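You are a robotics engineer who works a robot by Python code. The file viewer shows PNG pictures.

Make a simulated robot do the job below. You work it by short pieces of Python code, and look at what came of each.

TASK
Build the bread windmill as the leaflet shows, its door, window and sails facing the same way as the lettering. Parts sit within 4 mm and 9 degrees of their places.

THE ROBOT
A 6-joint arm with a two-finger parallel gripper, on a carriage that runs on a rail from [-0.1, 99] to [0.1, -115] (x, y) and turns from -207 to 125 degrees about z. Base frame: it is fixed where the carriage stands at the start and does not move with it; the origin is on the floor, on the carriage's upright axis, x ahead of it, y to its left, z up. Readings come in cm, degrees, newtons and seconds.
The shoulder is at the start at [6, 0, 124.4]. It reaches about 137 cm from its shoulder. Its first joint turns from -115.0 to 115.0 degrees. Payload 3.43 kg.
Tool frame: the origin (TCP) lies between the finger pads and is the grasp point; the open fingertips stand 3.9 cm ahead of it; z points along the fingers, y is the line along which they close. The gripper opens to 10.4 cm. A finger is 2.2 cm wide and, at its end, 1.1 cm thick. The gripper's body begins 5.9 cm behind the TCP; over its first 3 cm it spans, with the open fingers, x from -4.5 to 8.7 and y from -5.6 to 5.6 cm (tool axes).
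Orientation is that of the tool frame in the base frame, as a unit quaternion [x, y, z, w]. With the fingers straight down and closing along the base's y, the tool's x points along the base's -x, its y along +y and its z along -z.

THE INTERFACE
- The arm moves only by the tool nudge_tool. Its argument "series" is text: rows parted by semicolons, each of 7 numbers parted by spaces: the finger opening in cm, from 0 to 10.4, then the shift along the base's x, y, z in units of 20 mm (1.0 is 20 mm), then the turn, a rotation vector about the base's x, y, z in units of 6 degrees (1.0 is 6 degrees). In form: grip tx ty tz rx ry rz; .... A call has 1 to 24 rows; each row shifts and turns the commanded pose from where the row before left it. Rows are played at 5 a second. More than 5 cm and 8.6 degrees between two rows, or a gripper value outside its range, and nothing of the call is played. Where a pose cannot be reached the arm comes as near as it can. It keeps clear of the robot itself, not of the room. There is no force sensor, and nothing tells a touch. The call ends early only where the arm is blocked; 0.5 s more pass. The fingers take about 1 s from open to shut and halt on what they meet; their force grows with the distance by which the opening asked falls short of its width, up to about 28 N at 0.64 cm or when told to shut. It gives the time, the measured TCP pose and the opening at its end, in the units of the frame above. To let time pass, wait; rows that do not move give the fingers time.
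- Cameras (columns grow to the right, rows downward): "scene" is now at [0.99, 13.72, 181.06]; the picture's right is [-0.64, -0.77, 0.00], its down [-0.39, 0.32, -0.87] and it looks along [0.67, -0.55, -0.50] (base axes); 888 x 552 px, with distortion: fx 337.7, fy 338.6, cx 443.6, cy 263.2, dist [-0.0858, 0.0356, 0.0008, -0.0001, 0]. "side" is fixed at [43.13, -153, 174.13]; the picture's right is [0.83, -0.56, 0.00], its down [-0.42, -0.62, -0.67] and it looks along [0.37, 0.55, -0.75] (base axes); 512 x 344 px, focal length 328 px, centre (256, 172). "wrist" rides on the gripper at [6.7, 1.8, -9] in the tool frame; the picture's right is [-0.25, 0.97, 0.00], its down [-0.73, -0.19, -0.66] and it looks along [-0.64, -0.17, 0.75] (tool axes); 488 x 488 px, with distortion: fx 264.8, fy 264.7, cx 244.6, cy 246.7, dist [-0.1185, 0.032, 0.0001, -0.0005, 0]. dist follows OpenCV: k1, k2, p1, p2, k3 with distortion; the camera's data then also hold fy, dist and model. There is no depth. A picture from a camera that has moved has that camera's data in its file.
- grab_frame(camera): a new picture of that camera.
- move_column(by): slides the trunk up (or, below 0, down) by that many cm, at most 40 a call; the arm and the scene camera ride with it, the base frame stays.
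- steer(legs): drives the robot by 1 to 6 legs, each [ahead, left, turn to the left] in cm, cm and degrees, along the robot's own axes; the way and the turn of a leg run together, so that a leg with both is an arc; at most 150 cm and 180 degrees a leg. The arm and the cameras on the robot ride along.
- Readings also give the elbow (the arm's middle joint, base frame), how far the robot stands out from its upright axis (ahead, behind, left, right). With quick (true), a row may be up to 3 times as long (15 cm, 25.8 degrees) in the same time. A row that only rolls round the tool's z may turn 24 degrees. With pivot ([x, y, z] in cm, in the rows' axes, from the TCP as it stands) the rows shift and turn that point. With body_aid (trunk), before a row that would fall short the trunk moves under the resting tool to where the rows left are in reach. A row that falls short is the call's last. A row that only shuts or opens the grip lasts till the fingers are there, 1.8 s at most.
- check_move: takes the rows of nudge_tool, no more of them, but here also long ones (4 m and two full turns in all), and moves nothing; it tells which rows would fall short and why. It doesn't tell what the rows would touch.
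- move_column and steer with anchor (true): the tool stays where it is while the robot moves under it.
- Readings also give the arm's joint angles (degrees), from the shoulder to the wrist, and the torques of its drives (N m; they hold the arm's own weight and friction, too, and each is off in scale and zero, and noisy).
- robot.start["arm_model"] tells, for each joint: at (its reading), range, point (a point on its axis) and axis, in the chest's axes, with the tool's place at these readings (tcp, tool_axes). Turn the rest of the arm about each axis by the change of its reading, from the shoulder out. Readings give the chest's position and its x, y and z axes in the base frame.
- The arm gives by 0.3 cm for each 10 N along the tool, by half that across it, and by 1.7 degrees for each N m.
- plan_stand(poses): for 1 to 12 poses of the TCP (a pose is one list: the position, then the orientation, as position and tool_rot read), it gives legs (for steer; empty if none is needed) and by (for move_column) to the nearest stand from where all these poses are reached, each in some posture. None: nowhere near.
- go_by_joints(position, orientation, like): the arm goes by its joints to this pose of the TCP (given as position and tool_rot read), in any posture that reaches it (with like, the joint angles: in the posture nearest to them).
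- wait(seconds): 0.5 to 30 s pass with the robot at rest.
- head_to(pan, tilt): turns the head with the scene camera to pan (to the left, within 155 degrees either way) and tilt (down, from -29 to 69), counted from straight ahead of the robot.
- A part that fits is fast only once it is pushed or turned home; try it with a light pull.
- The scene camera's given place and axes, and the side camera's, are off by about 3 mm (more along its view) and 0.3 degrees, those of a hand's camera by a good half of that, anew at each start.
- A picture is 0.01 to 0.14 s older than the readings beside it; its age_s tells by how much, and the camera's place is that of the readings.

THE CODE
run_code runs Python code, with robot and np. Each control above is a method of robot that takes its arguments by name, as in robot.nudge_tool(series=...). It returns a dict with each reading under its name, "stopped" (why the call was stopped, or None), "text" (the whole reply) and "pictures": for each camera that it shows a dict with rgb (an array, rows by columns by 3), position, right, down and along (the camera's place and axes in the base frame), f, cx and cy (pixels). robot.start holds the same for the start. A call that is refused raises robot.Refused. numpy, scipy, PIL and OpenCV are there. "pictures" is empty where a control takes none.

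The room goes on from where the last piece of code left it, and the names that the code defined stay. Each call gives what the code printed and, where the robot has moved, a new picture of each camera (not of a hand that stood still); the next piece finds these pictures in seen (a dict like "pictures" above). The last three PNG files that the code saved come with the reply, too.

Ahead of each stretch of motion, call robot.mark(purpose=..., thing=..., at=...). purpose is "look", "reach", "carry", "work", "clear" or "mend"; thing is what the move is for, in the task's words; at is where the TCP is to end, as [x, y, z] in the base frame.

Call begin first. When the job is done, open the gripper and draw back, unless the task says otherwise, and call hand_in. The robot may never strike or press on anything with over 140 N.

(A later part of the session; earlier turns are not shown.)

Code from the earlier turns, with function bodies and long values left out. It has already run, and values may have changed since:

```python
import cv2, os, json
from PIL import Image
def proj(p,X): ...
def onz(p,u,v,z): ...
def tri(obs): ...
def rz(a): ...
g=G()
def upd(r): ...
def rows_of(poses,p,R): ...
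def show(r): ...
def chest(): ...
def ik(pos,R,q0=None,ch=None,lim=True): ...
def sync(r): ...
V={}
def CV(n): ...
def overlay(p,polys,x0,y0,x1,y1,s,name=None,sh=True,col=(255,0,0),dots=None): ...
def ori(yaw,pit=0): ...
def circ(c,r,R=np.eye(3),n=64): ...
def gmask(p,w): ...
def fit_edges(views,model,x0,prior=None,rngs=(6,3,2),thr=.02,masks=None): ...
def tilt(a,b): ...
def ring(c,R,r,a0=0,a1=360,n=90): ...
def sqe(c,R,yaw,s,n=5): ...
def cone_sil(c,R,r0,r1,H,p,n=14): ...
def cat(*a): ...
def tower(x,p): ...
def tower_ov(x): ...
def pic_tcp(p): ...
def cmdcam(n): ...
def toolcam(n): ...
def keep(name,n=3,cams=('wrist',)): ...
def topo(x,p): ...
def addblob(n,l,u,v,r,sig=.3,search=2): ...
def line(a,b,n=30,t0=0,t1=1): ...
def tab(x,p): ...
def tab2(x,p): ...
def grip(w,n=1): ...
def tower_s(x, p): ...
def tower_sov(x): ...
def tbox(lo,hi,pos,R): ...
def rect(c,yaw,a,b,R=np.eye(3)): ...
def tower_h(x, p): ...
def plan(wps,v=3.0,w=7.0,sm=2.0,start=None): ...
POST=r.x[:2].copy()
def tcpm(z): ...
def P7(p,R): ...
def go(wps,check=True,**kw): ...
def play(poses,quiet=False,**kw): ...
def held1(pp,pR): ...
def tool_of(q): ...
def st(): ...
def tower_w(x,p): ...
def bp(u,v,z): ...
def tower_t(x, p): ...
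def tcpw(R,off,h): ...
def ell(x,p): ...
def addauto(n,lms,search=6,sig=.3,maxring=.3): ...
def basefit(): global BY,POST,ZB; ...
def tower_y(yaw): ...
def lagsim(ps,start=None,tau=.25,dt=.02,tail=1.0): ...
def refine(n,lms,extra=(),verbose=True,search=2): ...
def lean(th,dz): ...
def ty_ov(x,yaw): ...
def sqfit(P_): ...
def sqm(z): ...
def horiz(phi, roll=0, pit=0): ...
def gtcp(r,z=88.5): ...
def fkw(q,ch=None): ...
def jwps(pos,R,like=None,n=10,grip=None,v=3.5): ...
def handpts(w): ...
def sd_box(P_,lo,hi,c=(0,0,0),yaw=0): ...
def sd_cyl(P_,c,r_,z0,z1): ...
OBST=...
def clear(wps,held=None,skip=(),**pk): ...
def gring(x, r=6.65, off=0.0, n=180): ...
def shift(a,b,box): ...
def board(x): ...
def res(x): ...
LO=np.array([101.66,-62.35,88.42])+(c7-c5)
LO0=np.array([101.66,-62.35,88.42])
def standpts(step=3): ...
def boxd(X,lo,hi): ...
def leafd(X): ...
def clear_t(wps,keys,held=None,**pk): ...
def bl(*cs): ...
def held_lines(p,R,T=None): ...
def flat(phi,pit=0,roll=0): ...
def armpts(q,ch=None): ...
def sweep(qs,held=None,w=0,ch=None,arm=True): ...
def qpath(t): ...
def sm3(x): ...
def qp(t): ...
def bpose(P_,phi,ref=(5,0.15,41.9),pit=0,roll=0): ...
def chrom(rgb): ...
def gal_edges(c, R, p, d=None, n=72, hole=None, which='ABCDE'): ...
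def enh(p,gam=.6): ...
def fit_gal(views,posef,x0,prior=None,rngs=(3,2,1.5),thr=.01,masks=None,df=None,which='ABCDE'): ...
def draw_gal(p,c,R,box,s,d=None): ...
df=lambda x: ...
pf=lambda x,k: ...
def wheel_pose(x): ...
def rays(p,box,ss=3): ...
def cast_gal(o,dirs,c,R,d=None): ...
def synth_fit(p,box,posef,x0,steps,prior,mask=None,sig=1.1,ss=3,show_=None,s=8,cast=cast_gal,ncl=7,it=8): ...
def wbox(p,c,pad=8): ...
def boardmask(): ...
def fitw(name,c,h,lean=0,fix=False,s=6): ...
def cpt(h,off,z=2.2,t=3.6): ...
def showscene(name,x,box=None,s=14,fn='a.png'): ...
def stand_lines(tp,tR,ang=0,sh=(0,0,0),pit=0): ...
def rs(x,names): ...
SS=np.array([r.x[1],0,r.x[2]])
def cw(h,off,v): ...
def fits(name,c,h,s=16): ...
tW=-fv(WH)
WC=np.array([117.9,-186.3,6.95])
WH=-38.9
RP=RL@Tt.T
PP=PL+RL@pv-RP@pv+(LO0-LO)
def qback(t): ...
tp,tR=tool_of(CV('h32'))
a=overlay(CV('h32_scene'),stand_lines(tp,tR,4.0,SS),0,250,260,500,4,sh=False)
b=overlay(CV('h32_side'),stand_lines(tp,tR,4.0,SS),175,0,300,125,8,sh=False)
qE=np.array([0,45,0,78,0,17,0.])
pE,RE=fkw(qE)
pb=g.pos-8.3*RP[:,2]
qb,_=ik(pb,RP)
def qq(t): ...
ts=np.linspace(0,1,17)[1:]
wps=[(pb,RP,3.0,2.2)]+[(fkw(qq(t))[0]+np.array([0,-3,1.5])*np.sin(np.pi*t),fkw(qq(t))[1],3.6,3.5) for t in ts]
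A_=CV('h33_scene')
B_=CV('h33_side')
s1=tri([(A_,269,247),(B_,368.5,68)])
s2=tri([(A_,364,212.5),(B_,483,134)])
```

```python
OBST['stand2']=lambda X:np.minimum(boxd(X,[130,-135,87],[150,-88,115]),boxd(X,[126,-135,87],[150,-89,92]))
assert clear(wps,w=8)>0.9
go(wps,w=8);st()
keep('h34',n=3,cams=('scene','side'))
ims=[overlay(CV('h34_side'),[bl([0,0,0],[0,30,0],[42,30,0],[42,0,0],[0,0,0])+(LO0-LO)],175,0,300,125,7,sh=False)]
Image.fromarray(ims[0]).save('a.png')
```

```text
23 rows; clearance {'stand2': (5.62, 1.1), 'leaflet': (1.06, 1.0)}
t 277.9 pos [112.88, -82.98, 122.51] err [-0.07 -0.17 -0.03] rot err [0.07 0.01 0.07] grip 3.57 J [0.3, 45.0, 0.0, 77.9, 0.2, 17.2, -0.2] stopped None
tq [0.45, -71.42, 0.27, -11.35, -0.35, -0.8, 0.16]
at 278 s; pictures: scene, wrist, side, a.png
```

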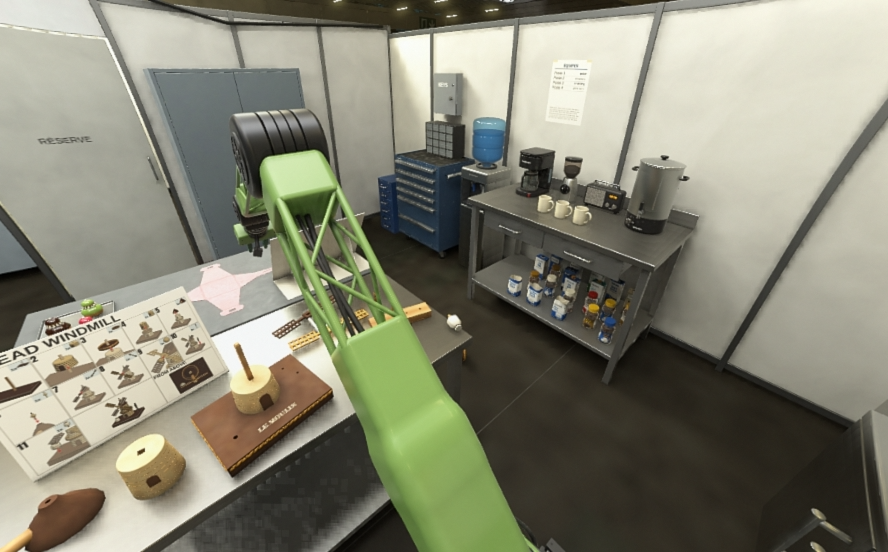

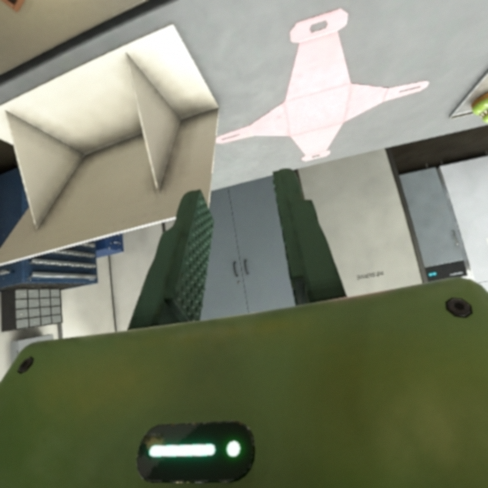

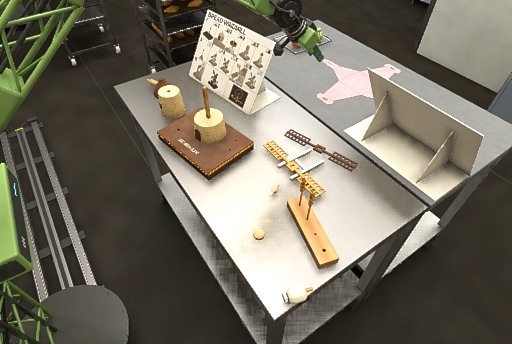

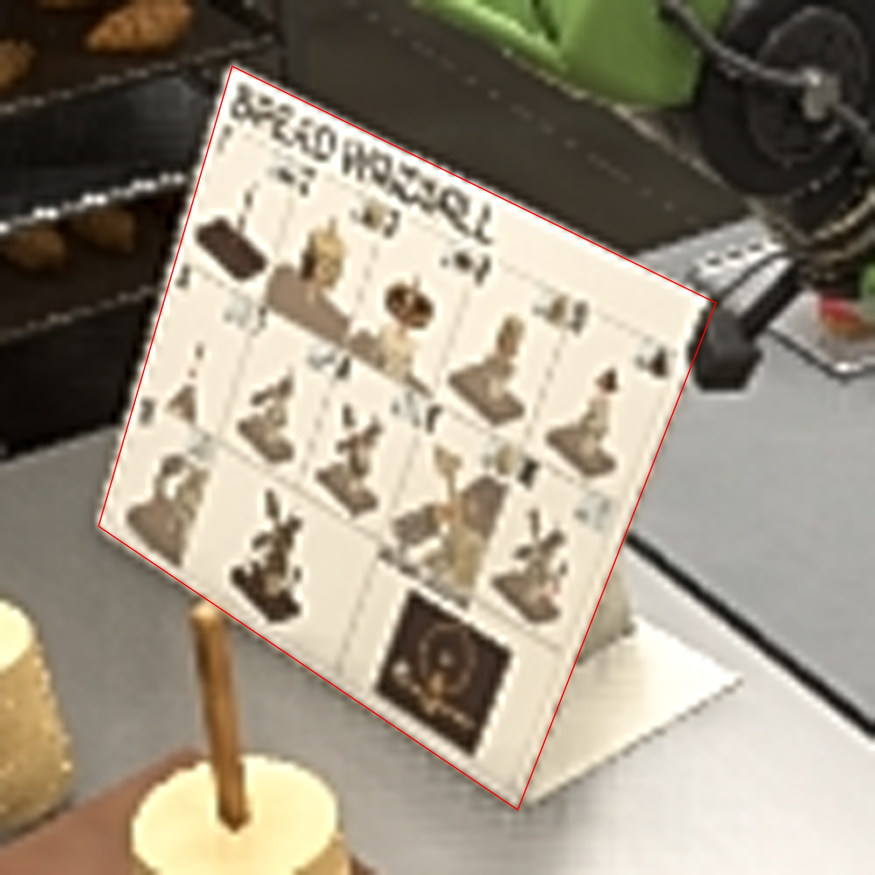

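```python
def drive(dy,turn=0,**kw):
    h=np.radians(g.last['robot x, y, heading'][2]+turn/2);k=1/np.sinc(turn/360)
    r=robot.steer(legs=[[float(k*dy*np.sin(h)),float(k*dy*np.cos(h)),float(turn)]],**kw); sync(r)
    print('drive',r['robot x, y, heading'],r['position'],r['stopped'],r['grip_width'],'cut' if 'cut short' in r['text'] else ''); return r
qn=np.array(g.last['joint angles'],float);c,C=chest();h0=g.last['robot x, y, heading'][2];HD=-37.0
chs=[(np.array([0.15,c[1]+(-114.7-c[1])*t,c[2]]),rz(h0+(HD-h0)*t)) for t in np.linspace(0,1,25)]+[(np.array([0.15,-114.7,z]),rz(HD)) for z in np.linspace(c[2],38.5,25)]
m=sweep([qn]*50,None,w=3.6,ch=chs);assert min(v[0] for v in m.values())>5
robot.mark(purpose='mend',thing='gallery (pick it up from the floor)',at=[112.5,-182.0,11.8])
drive(-114.9-g.last['robot x, y, heading'][1],HD-h0)
r=robot.move_column(by=-40);sync(r)
r=robot.move_column(by=float(max(-40,r['trunk travel left (down, up)'][0])));sync(r);show(r);print(r['chest position'],r['robot x, y, heading'])
keep('h35',n=8,cams=('wrist','scene'))
BM=gmask(None,3.6)
xw=fitw('h35',WC+1.0*tW,WH,s=6)
```

```text
{'stand2': (14.8, 1)}
drive [0.13, -114.5, -37.0] [90.2, -182.5, 122.59] None 3.57 
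t 290.8 pos [90.3, -182.52, 46.57] err [0. 0. 0.] rot err [0. 0. 0.] grip 3.57 J [0.3, 45.0, 0.0, 78.0, 0.2, 17.0, -0.3] stopped None
[0.07, -114.54, 38.82] [0.13, -114.55, -37.0]
h35 pic-cmd [ 0.08 -0.17  0.01] [0.16 0.17 0.05]
wheel [ 117.12 -185.55    6.76  -39.     -0.19] [0.03 0.02 0.03 0.1  0.08] 0.087
at 291 s; pictures: scene, wrist, side, a.png
```

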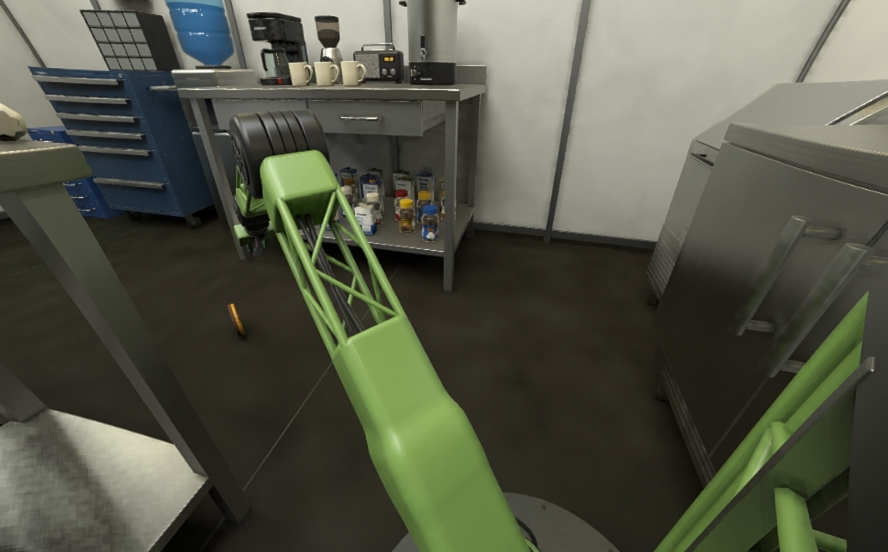

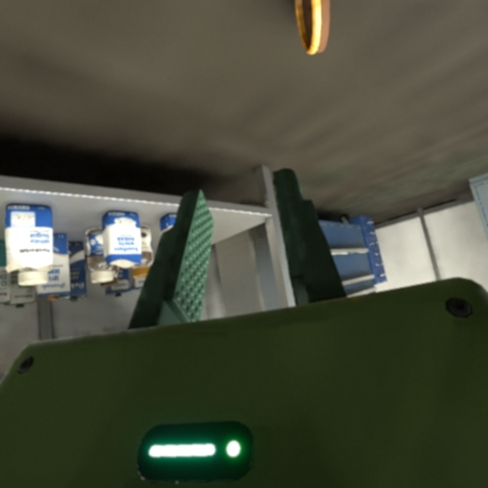

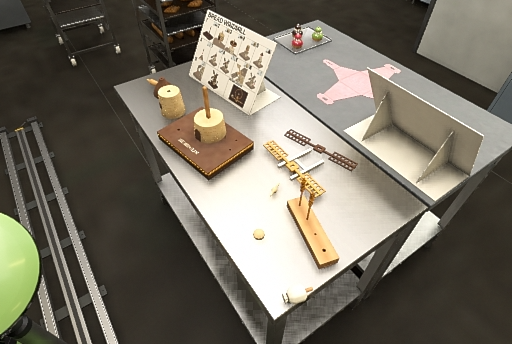

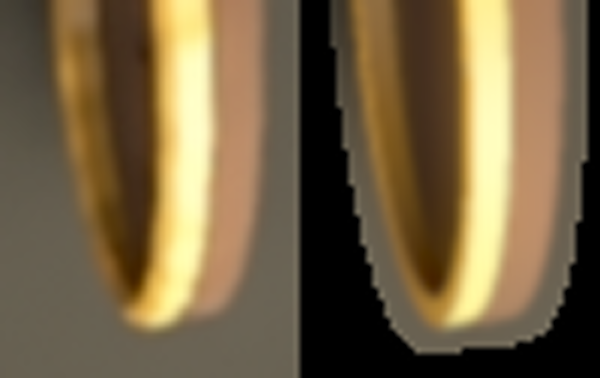

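```python
WC=np.array([117.1,-185.55,6.9]);WH=-39.0
RG=ori(WH,45);print(RG[:,2],RG[:,1])
zg=RG[:,2];Ppre=WC-13.4*zg;PG=WC-6.9*zg
print(ik(Ppre,RG),ik(PG,RG))
wps=[(Ppre-6*zg+[0,0,2],RG,3.8,4.0),(Ppre,RG,3.8,2.0)]
ps=plan(wps,sm=3);qs=[];q=None
for p_,R_,_ in ps:
    q,e=ik(p_,R_,q);qs.append(q)
sweep(qs,None,w=3.8)
go(wps,sm=3);st()
keep('h36',n=6,cams=('wrist','scene'))
p=CV('h36');c_,R_=wheel_pose([*WC,WH,0])
overlay(p,[circ(c_,6.95,R_),circ(c_+1.2*R_[:,2],6.95,R_),circ(c_+2.07*R_[:,2],6.8,R_)],130,0,370,330,4,'a.png',sh=False)
```

```text
[ 0.55 -0.44 -0.71] [0.63 0.78 0.  ]
(array([ -7.86,  72.11,   0.  ,  54.99, -40.13,  10.83,  46.63]), 1.2866984732000591e-05) (array([ -7.46,  80.5 ,   0.  ,  39.1 , -23.25,  17.12,  29.04]), 4.239987662521859e-06)
{'table': (12.4, 3), 'floor': (12.8, 14), 'wheel': (0.6, 14), 'legs': (8.0, 10)}
t 294.8 pos [109.55, -179.43, 16.32] err [-0.19  0.16 -0.06] rot err [ 0.19  0.4  -0.19] grip 3.76 J [-7.7, 72.0, 0.0, 55.1, -39.3, 11.3, 45.8] stopped None
tq [2.85, -87.2, -0.29, -11.29, -0.48, -0.57, 0.12]
h36 pic-cmd [-0.13  0.1  -0.08] [0.21 0.29 0.08]
at 295 s; pictures: scene, wrist, side, a.png
```

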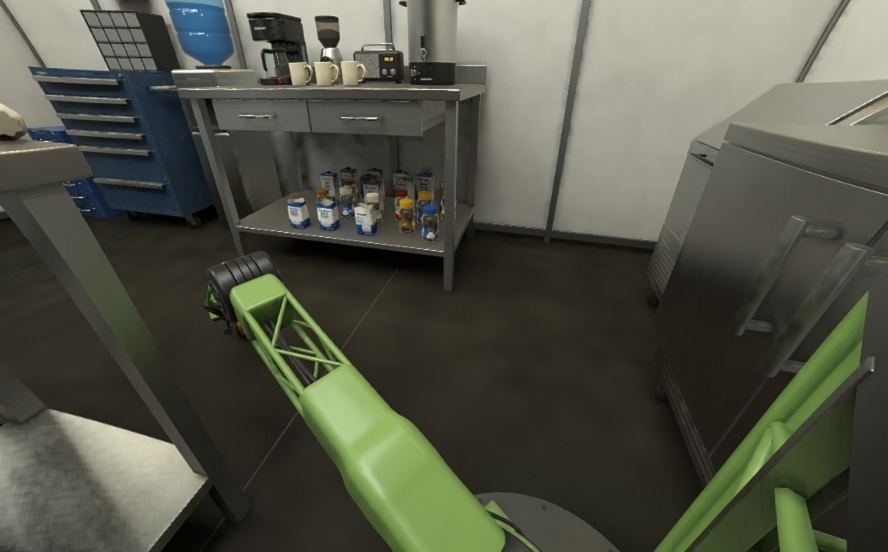

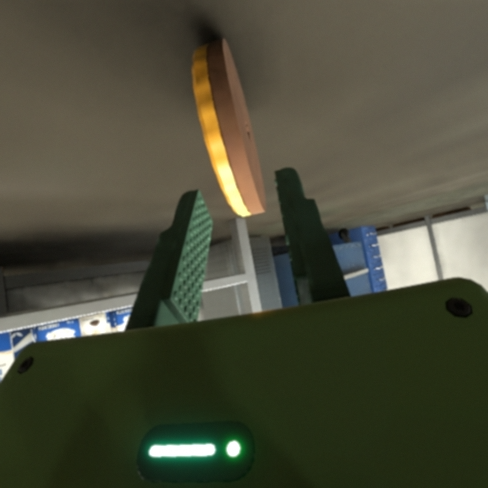

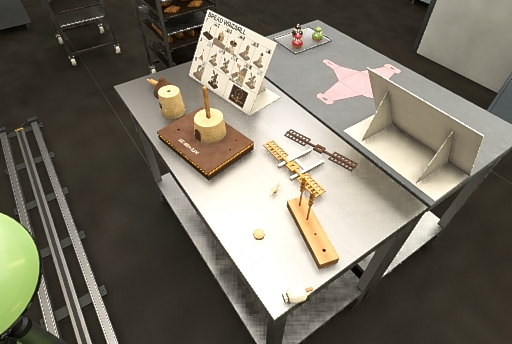

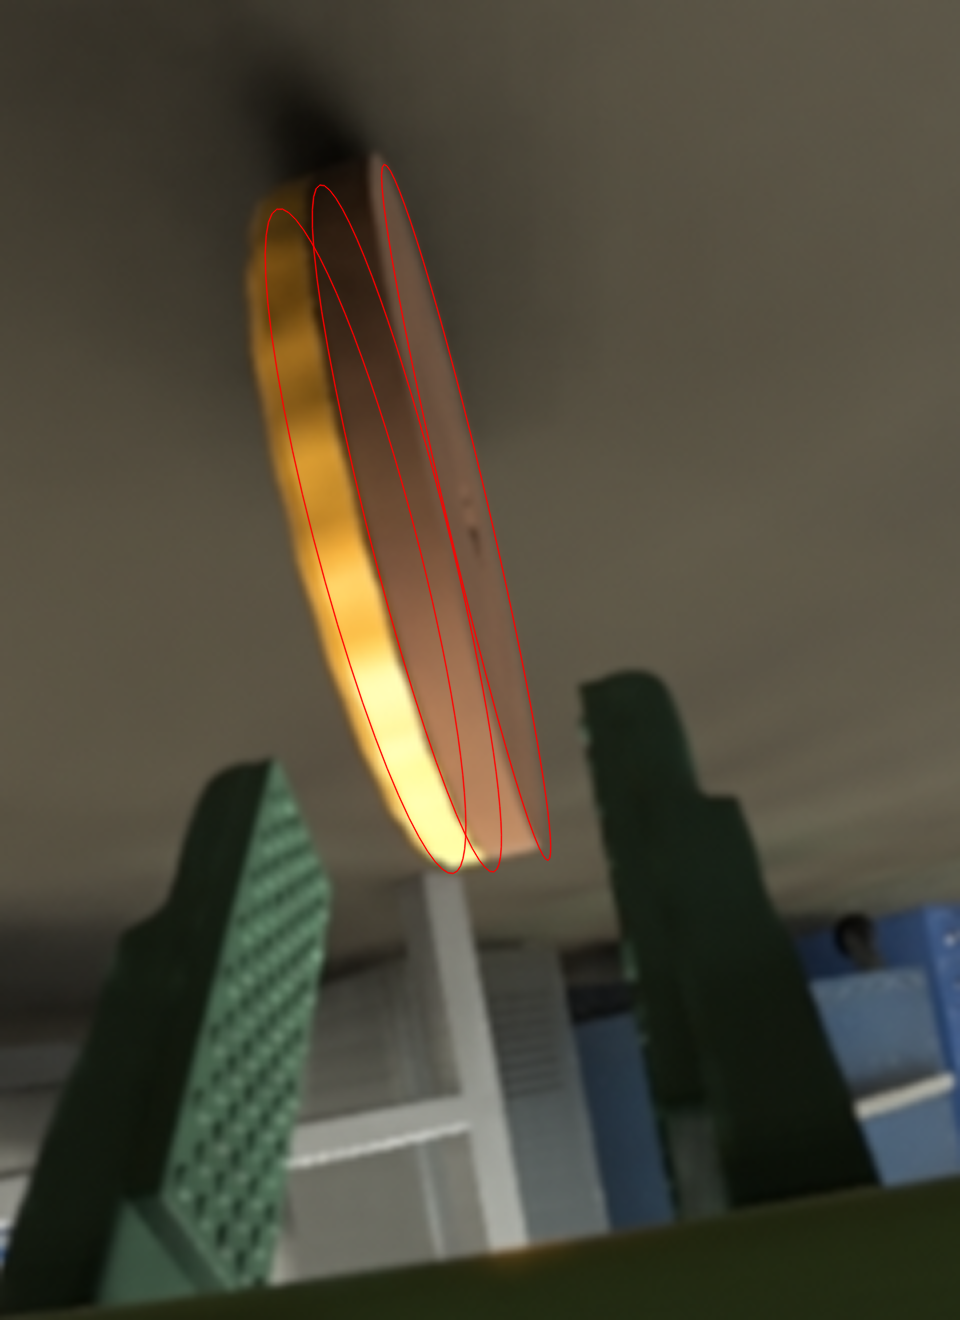

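```python
def gp_(x):
    c,R=wheel_pose(x[:5]);return c,R,dict(Rd=6.95,Ro=x[7],Ri=6.09,H=x[6],T=x[5])
p=CV('h36');BM=gmask(None,3.8)
x,sd,md=synth_fit(p,(183,28,275,226),gp_,[*WC,WH,0,1.2,2.15,6.8],[.06,.06,.06,.4,.3,.04,.04,.05],[2,2,.5,5,3,.15,.3,.15],mask=BM,sig=.8,show_='a.png',s=5,ss=2)
print(np.round(x,2),np.round(sd,2),md)
tp,tR=tool_of(p);c_,R_=wheel_pose(x[:5]);print('disc mid in tool',(c_+R_[:,2]*x[5]/2-tp)@tR,'normal',R_[:,2]@tR,'tool-cmd',tp-g.pos,(tp-g.pos)@g.R)
```

```text
[ 117.04 -185.63    6.63  -38.64   -0.01    1.2     2.16    6.89] [0.01 0.01 0.01 0.04 0.02 0.   0.   0.01] 0.10897214613877815
disc mid in tool [-0.07 -0.11 13.65] normal [-0. -1.  0.] tool-cmd [-0.13  0.1  -0.08] [ 0.18 -0.   -0.06]
at 295 s; pictures: a.png
```

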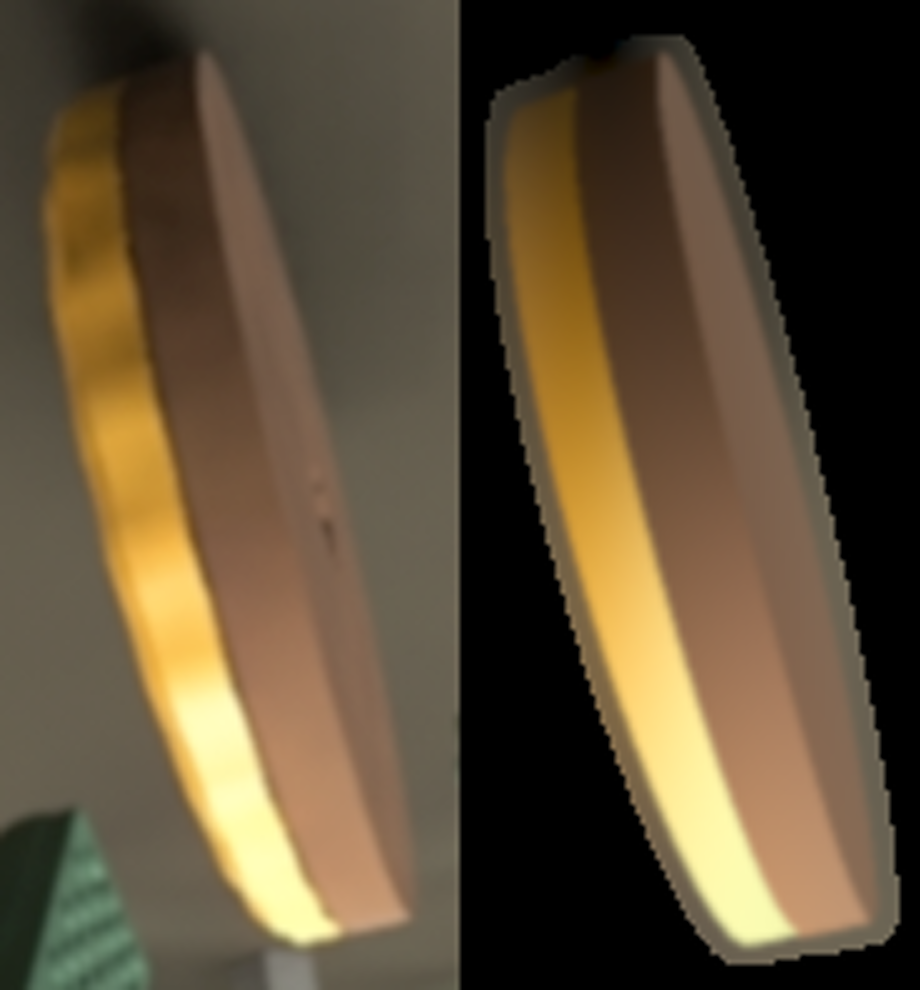

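```python
GD=dict(Rd=6.95,Ro=6.88,Ri=6.09,H=2.16,T=1.2)
PG=g.pos+RG@np.array([0,-.1,6.55])
go([(PG,RG,3.0,1.5)])
grip(1.85,1);print(g.last['grip_width'])
if g.last['grip_width']<1.93:
    play([(g.pos,g.R,1.4),(g.pos,g.R,1.0),(g.pos,g.R,1.0)])
st()
keep('h37',n=6,cams=('wrist','scene'))
Image.fromarray(cv2.resize(V['h37']['rgb'][0:330,110:370],None,fx=3.5,fy=3.5,interpolation=cv2.INTER_CUBIC)).save('a.png')
```

```text
t 296.8 pos [113.23, -182.37, 11.68] err [-0.04  0.21 -0.06] rot err [-0.31  0.26 -0.39] grip 3.02 J [-7.3, 80.4, 0.0, 39.3, -24.8, 17.3, 30.5] stopped None
t 297.7 pos [113.22, -182.39, 11.66] err [-0.05  0.19 -0.08] rot err [-0.31  0.26 -0.39] grip 2.1 J [-7.3, 80.4, 0.0, 39.3, -24.9, 17.3, 30.6] stopped None
2.1
tq [1.15, -90.8, -0.51, -12.63, -0.39, -0.9, 0.01]
h37 pic-cmd [ 0.04  0.01 -0.13] [-0.14  0.23 -0.13]
at 298 s; pictures: scene, wrist, side, a.png
```

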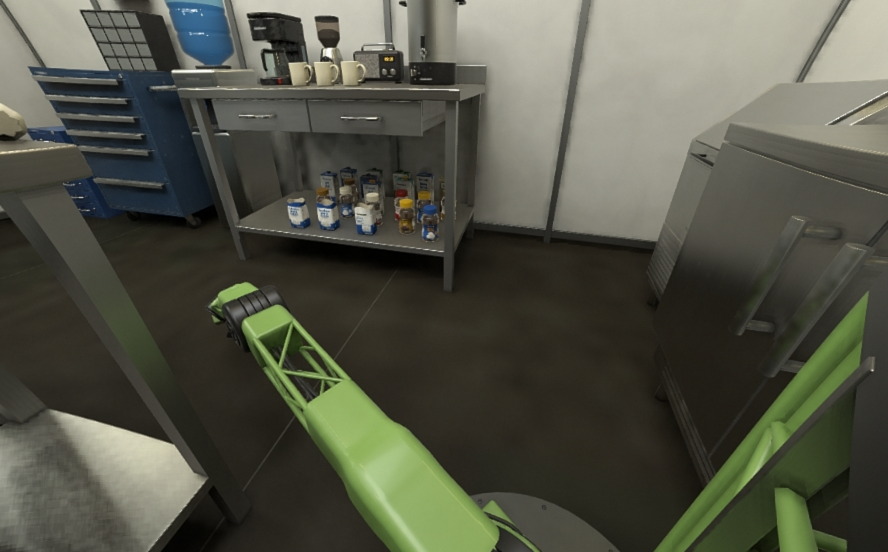

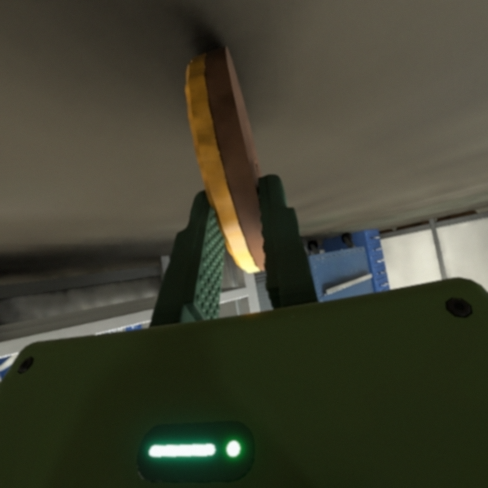

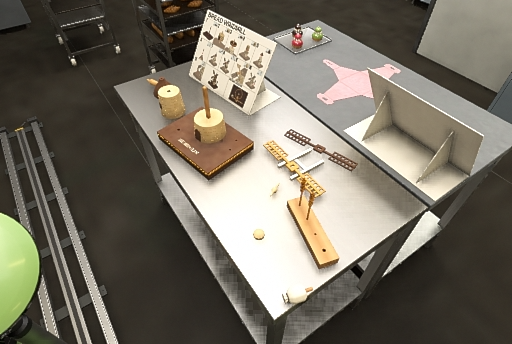

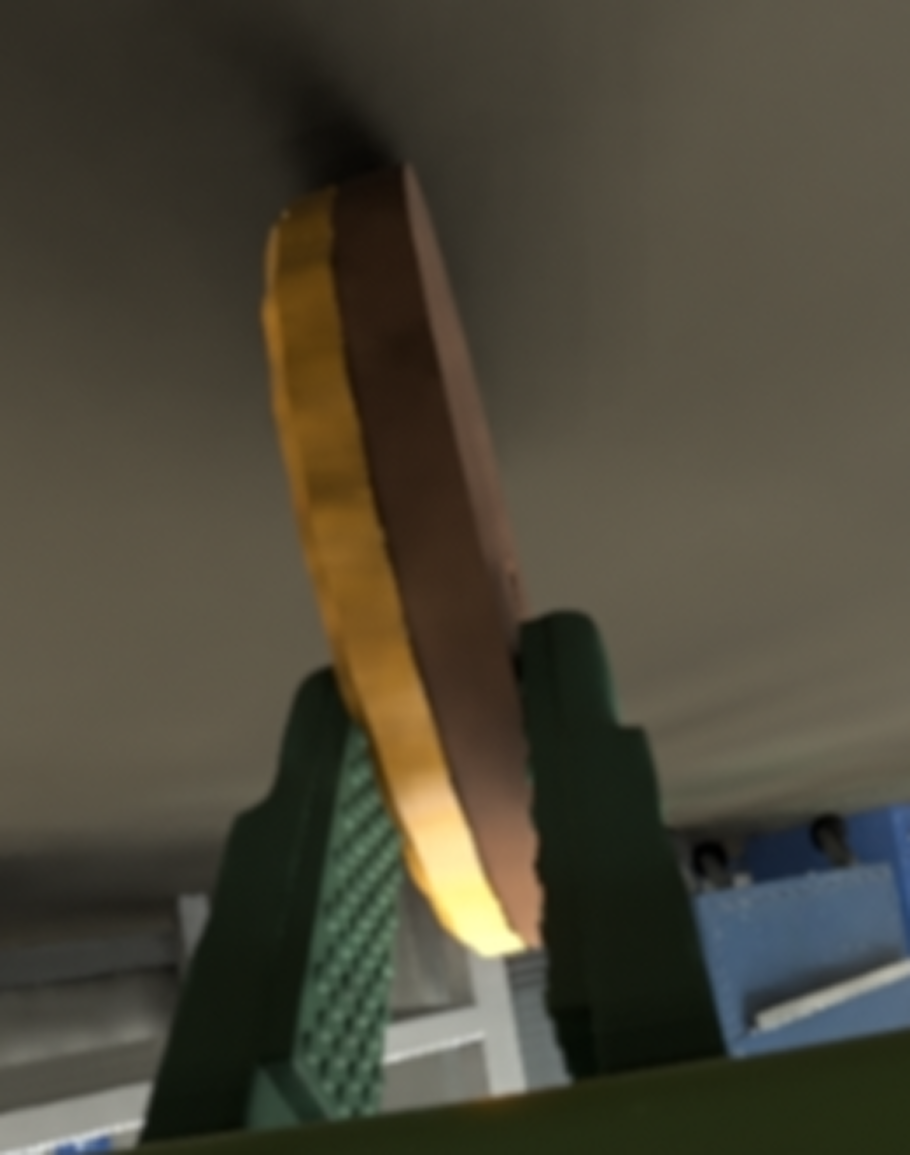

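```python
qa,_=ik(g.pos,g.R)
qT=np.array([0,37.4,0,88.6,0,-36,-90.])
qA=np.array([-4,60,0,66,0,14,-90.])
def qlift(t):
    a=1-(1-np.clip(t/.55,0,1))**1.6;b=sm3((t-.42)/.58);r_=np.clip((t-.03)/.55,0,1);q=qa.copy()
    q[:4]+=(qA-qa)[:4]*a+(qT-qA)[:4]*b;q[4]+=(qA-qa)[4]*np.clip(t/.4,0,1);q[5]+=(qA-qa)[5]*a+(qT-qA)[5]*b;q[6]+=(qA-qa)[6]*r_;return q
qs=[qlift(t) for t in np.linspace(0,1,31)]
a_=np.linspace(0,2*np.pi,24,endpoint=False);GP=np.vstack([np.c_[6.95*np.cos(a_),0*a_+y,7+6.95*np.sin(a_)] for y in(-1.08,1.08)])
OBST.pop('wheel');sweep(qs[1:],GP,w=2.1)
for q in qs[:8]+qs[9::3]:
    p,R=fkw(q);X=p+GP@R.T;print(np.round(q),np.round(p,1),round(X[:,2].min(),1),np.round(R[2],2))
```

```text
{'table': (12.6, 20), 'floor': (1.5, 0), 'legs': (9.5, 0)}
[ -7.  81.   0.  39. -23.  17.  29.] [ 113.3 -182.6   11.7] -0.2 [-0.71 -0.   -0.71]
[ -7.  79.   0.  42. -21.  17.  28.] [ 112.5 -182.7   13.5] 1.5 [-0.7   0.02 -0.71]
[ -7.  77.   0.  44. -19.  17.  21.] [ 111.7 -182.7   15.1] 3.1 [-0.69 -0.04 -0.72]
[ -6.  75.   0.  46. -17.  16.  14.] [ 110.9 -182.8   16.7] 4.6 [-0.68 -0.1  -0.73]
[ -6.  73.   0.  49. -15.  16.   7.] [ 110.  -182.7   18.3] 6.1 [-0.66 -0.15 -0.73]
[ -6.  72.   0.  51. -13.  16.  -1.] [ 109.2 -182.6   19.7] 7.5 [-0.64 -0.2  -0.74]
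[ -6.  70.   0.  53. -12.  16.  -8.] [ 108.3 -182.5   21.1] 8.9 [-0.62 -0.26 -0.74]
[ -5.  68.   0.  55. -10.  15. -15.] [ 107.5 -182.4   22.4] 10.2 [-0.59 -0.3  -0.75]
[ -5.  66.   0.  58.  -6.  15. -29.] [ 105.9 -182.1   24.7] 12.6 [-0.53 -0.39 -0.75]
[ -4.  63.   0.  63.   0.  14. -51.] [ 103.9 -181.4   27.4] 15.6 [-0.41 -0.5  -0.76]
[ -4.  59.   0.  67.   0.  11. -73.] [ 102.2 -181.7   31.1] 20.0 [-0.2  -0.65 -0.74]
[ -3.  55.   0.  71.   0.   3. -90.] [ 101.  -182.8   38.1] 28.6 [-0.   -0.78 -0.62]
[ -2.  49.   0.  77.   0. -10. -90.] [  98.8 -183.7   47.5] 40.4 [-0.   -0.9  -0.44]
[ -1.  44.   0.  82.   0. -22. -90.] [  95.4 -183.7   57.2] 52.8 [-0.   -0.97 -0.24]
[ -0.  39.   0.  87.   0. -32. -90.] [  91.9 -183.    64.6] 62.6 [-0.   -1.   -0.07]
[  0.  37.   0.  89.   0. -36. -90.] [  90.3 -182.5   67.5] 66.4 [-0. -1.  0.]
at 298 s; pictures: none, as the robot has not moved
```

```python
robot.mark(purpose='carry',thing='gallery',at=[float(POST[0]),float(POST[1]),115.0])
wps=[(*fkw(q),1.85,3.0) for q in qs[1:]]
go(wps,w=7.8);st()
keep('h38',n=6,cams=('wrist','scene'))
Image.fromarray(np.hstack([cv2.resize(V[k]['rgb'][0:330,110:370],None,fx=2.8,fy=2.8,interpolation=cv2.INTER_CUBIC) for k in('h37','h38')])).save('a.png')
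```

```text
t 304.1 pos [90.36, -182.57, 67.39] err [ 0.05 -0.03 -0.14] rot err [-0.15 -0.07  0.06] grip 2.11 J [0.3, 37.4, 0.0, 88.8, -0.1, -36.4, -90.0] stopped None
tq [1.37, -67.89, 0.64, -13.37, -0.35, -1.97, 0.08]
h38 pic-cmd [-0.05 -0.11  0.11] [-0.09  0.04 -0.13]
at 304 s; pictures: scene, wrist, side, a.png
```

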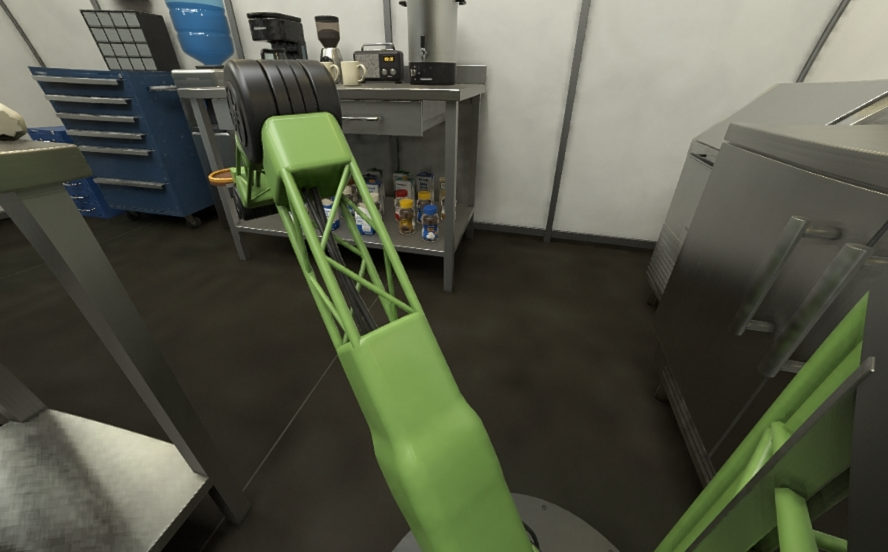

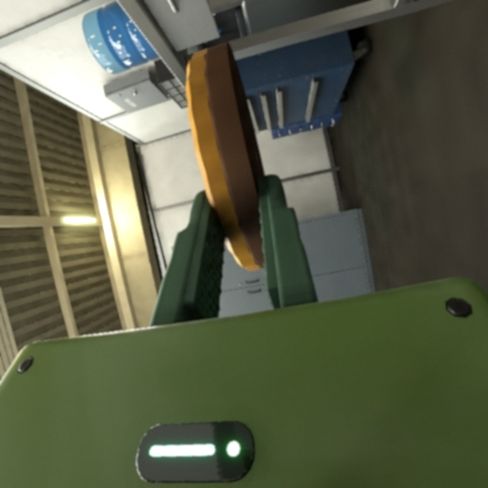

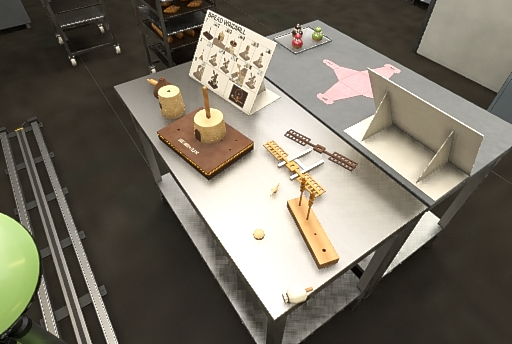

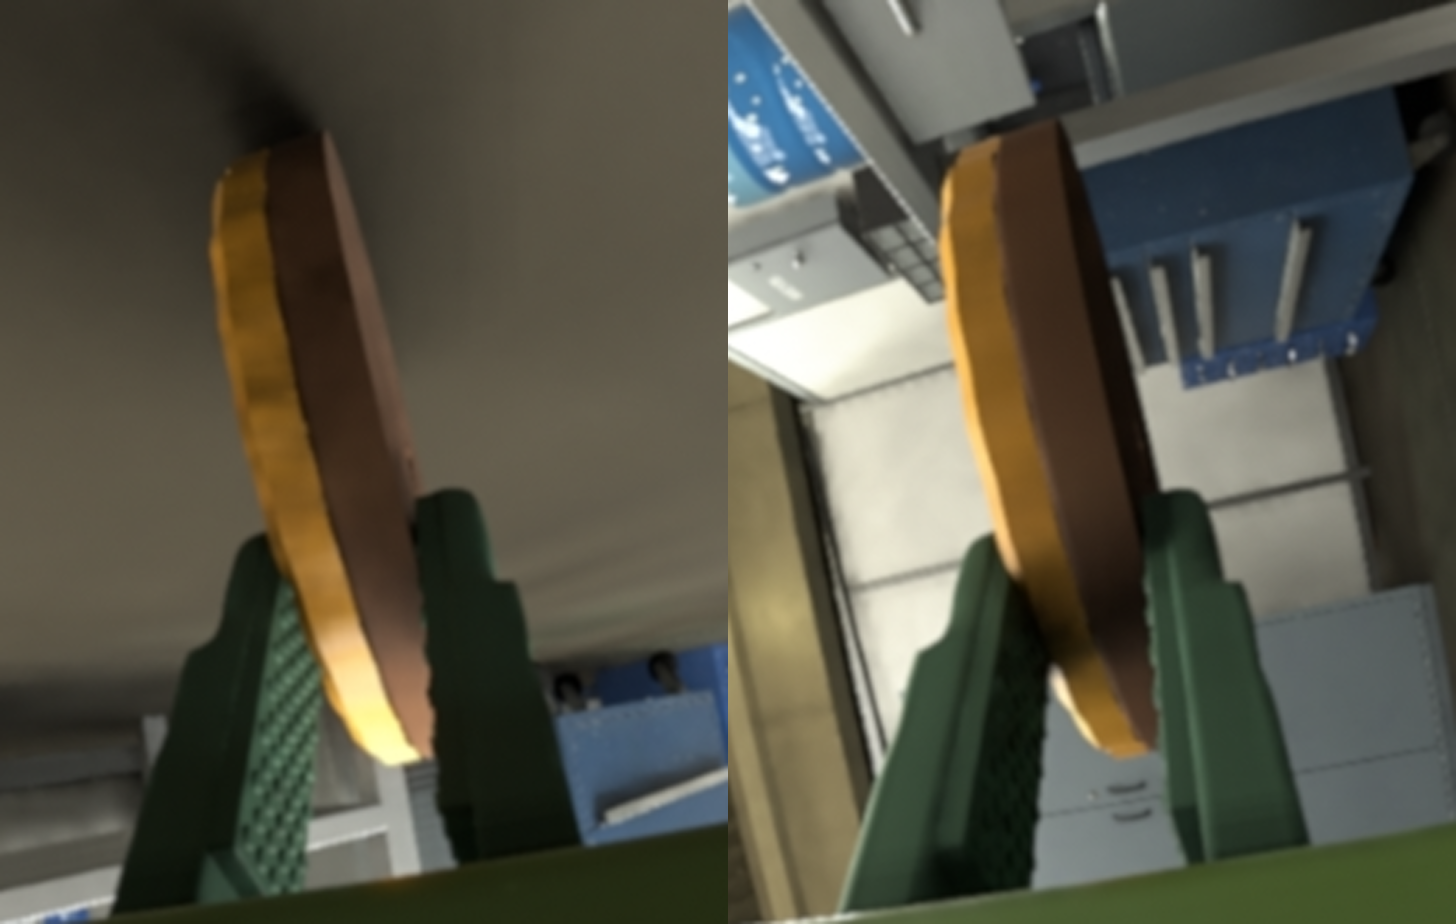

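```python
qn=np.array(g.last['joint angles'],float);c,C=chest();h0=g.last['robot x, y, heading'][2];HD=3.0;YC=-80
chs=[(np.array([0.15,c[1],z]),rz(h0)) for z in np.linspace(c[2],104,25)]+[(np.array([0.15,c[1]+(YC-c[1])*t,104]),rz(h0+(HD-h0)*t)) for t in np.linspace(0,1,25)]
m=sweep([qn]*50,GP,w=2.1,ch=chs);assert min(v[0] for v in m.values())>5
for hd_ in (11,26,41):
    for z in (116,102.5):
        R_=flat(hd_);P_=np.array([*POST,z])-7*R_[:,2];q,e=ik(P_,R_,[0,40,0,130,-20,-70,-90],ch=chs[-1]);print(hd_,z,np.round(q),round(e,2))
r=robot.move_column(by=40);sync(r)
r=robot.move_column(by=25.5);sync(r)
drive(YC-g.last['robot x, y, heading'][1],HD-h0);print(g.last['chest position'])
r=robot.head_to(pan=-5,tilt=33);upd(r);print(r['head pan, tilt'],r['grip_width'])
```

```text
{'table': (14.6, 0)}
11 116 [ -6.  30.   0. 143.  -2. -84. -90.] 0.0
11 102.5 [  -6.   46.    0.  145.   -2. -101.  -90.] 0.0
26 116 [  2.  31.   0. 141. -25. -83. -87.] 0.0
26 102.5 [  2.  46.   0. 143. -25. -98. -94.] 0.0
41 116 [  9.  32.   0. 136. -47. -82. -81.] 0.0
41 102.5 [  9.  46.   0. 138. -47. -92. -93.] 0.0
drive [0.59, -80.31, 3.0] [112.9, -75.12, 133.09] None 2.11 
[0.06, -80.38, 103.92]
[-5.1, 33.1] 2.11
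at 317 s; pictures: scene, wrist, side
```

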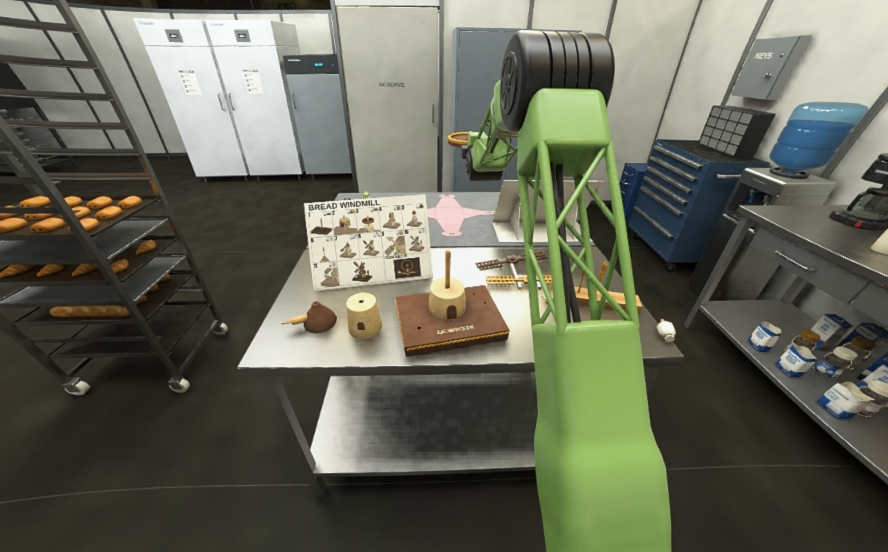

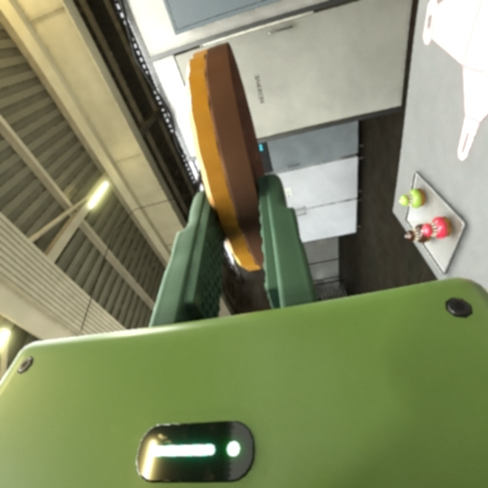

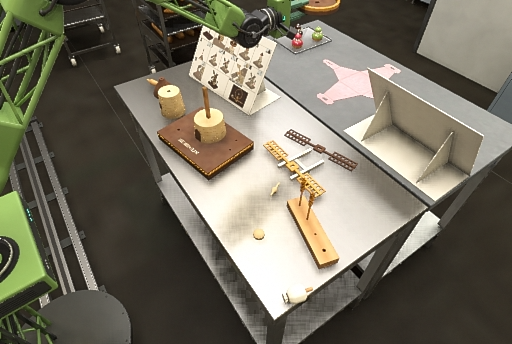

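```python
keep('h39',n=8,cams=('wrist','scene','side'))
GC=np.array([0.15,0.0,7.0]);HG=26
def gpose(xy,z,h,gc=None):
    R=flat(h);return np.array([xy[0],xy[1],z])-R@(GC if gc is None else gc),R
wps=[(*gpose(POST+np.array([5,0]),124.5,HG-3),1.85,3.6),(*gpose(POST,116.3,HG),1.85,2.0)]
print(clear(wps,held=GP,sm=3));
ps=plan(wps,sm=3);print(robot.check_move(series='; '.join(rows_of(ps,g.pos,g.R)))['text'])
```

```text
h39 pic-cmd [-0.04  0.08 -0.05] [0.11 0.29 0.  ]
18 rows; clearance {'post': (3.22, 4.5)}
3.22
every row is in reach
at 317 s; pictures: scene, wrist, side
```

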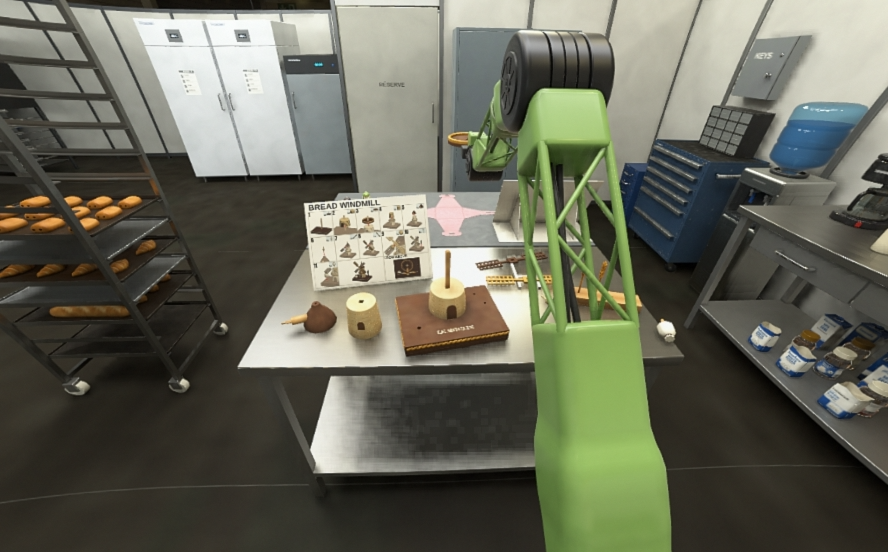

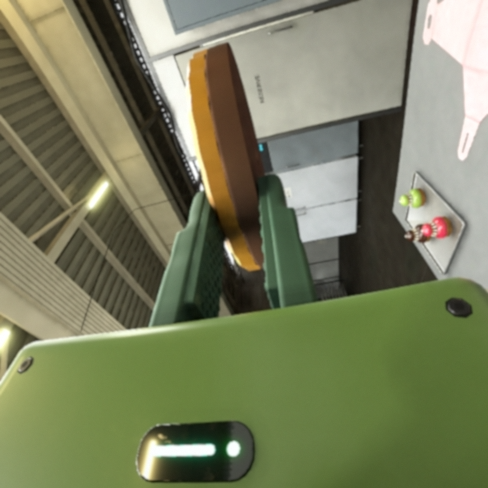

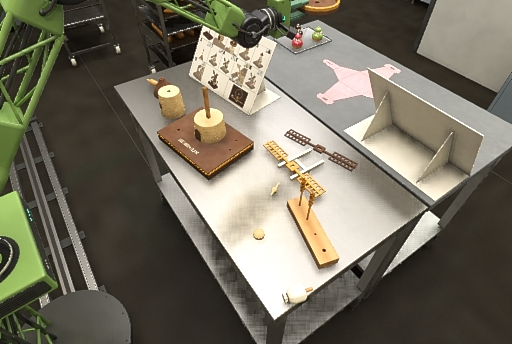

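```python
go(wps,sm=3);st()
keep('h40',n=12,cams=('wrist','scene','side'))
X=np.array([*POST,116.3]);ims=[]
for k,r_,s in (('h40_scene',40,9),('h40_side',30,12)):
    p=CV(k);u,v=proj(p,X)[0].round().astype(int);print(k,u,v)
    ims.append(cv2.resize(p['rgb'][v-r_:v+r_,u-r_:u+r_],None,fx=s,fy=s,interpolation=cv2.INTER_CUBIC))
Image.fromarray(np.hstack(ims)).save('a.png')
Image.fromarray(cv2.resize(enh(V['h40'],.6)['rgb'][0:330,150:488],None,fx=3.5,fy=3.5,interpolation=cv2.INTER_CUBIC)).save('b.png')
```

```text
t 322.0 pos [75.52, -69.39, 116.25] err [ 0.02 -0.18 -0.05] rot err [0.11 0.03 0.02] grip 2.11 J [1.5, 30.5, 0.0, 141.3, -24.8, -82.5, -86.5] stopped None
tq [1.63, -49.91, -0.22, -3.93, -0.24, -2.2, -0.02]
h40 pic-cmd [ 0.05 -0.34 -0.02] [-0.    0.23 -0.  ]
h40_scene 448 235
h40_side 202 74
at 322 s; pictures: scene, wrist, side, a.png, b.png
```

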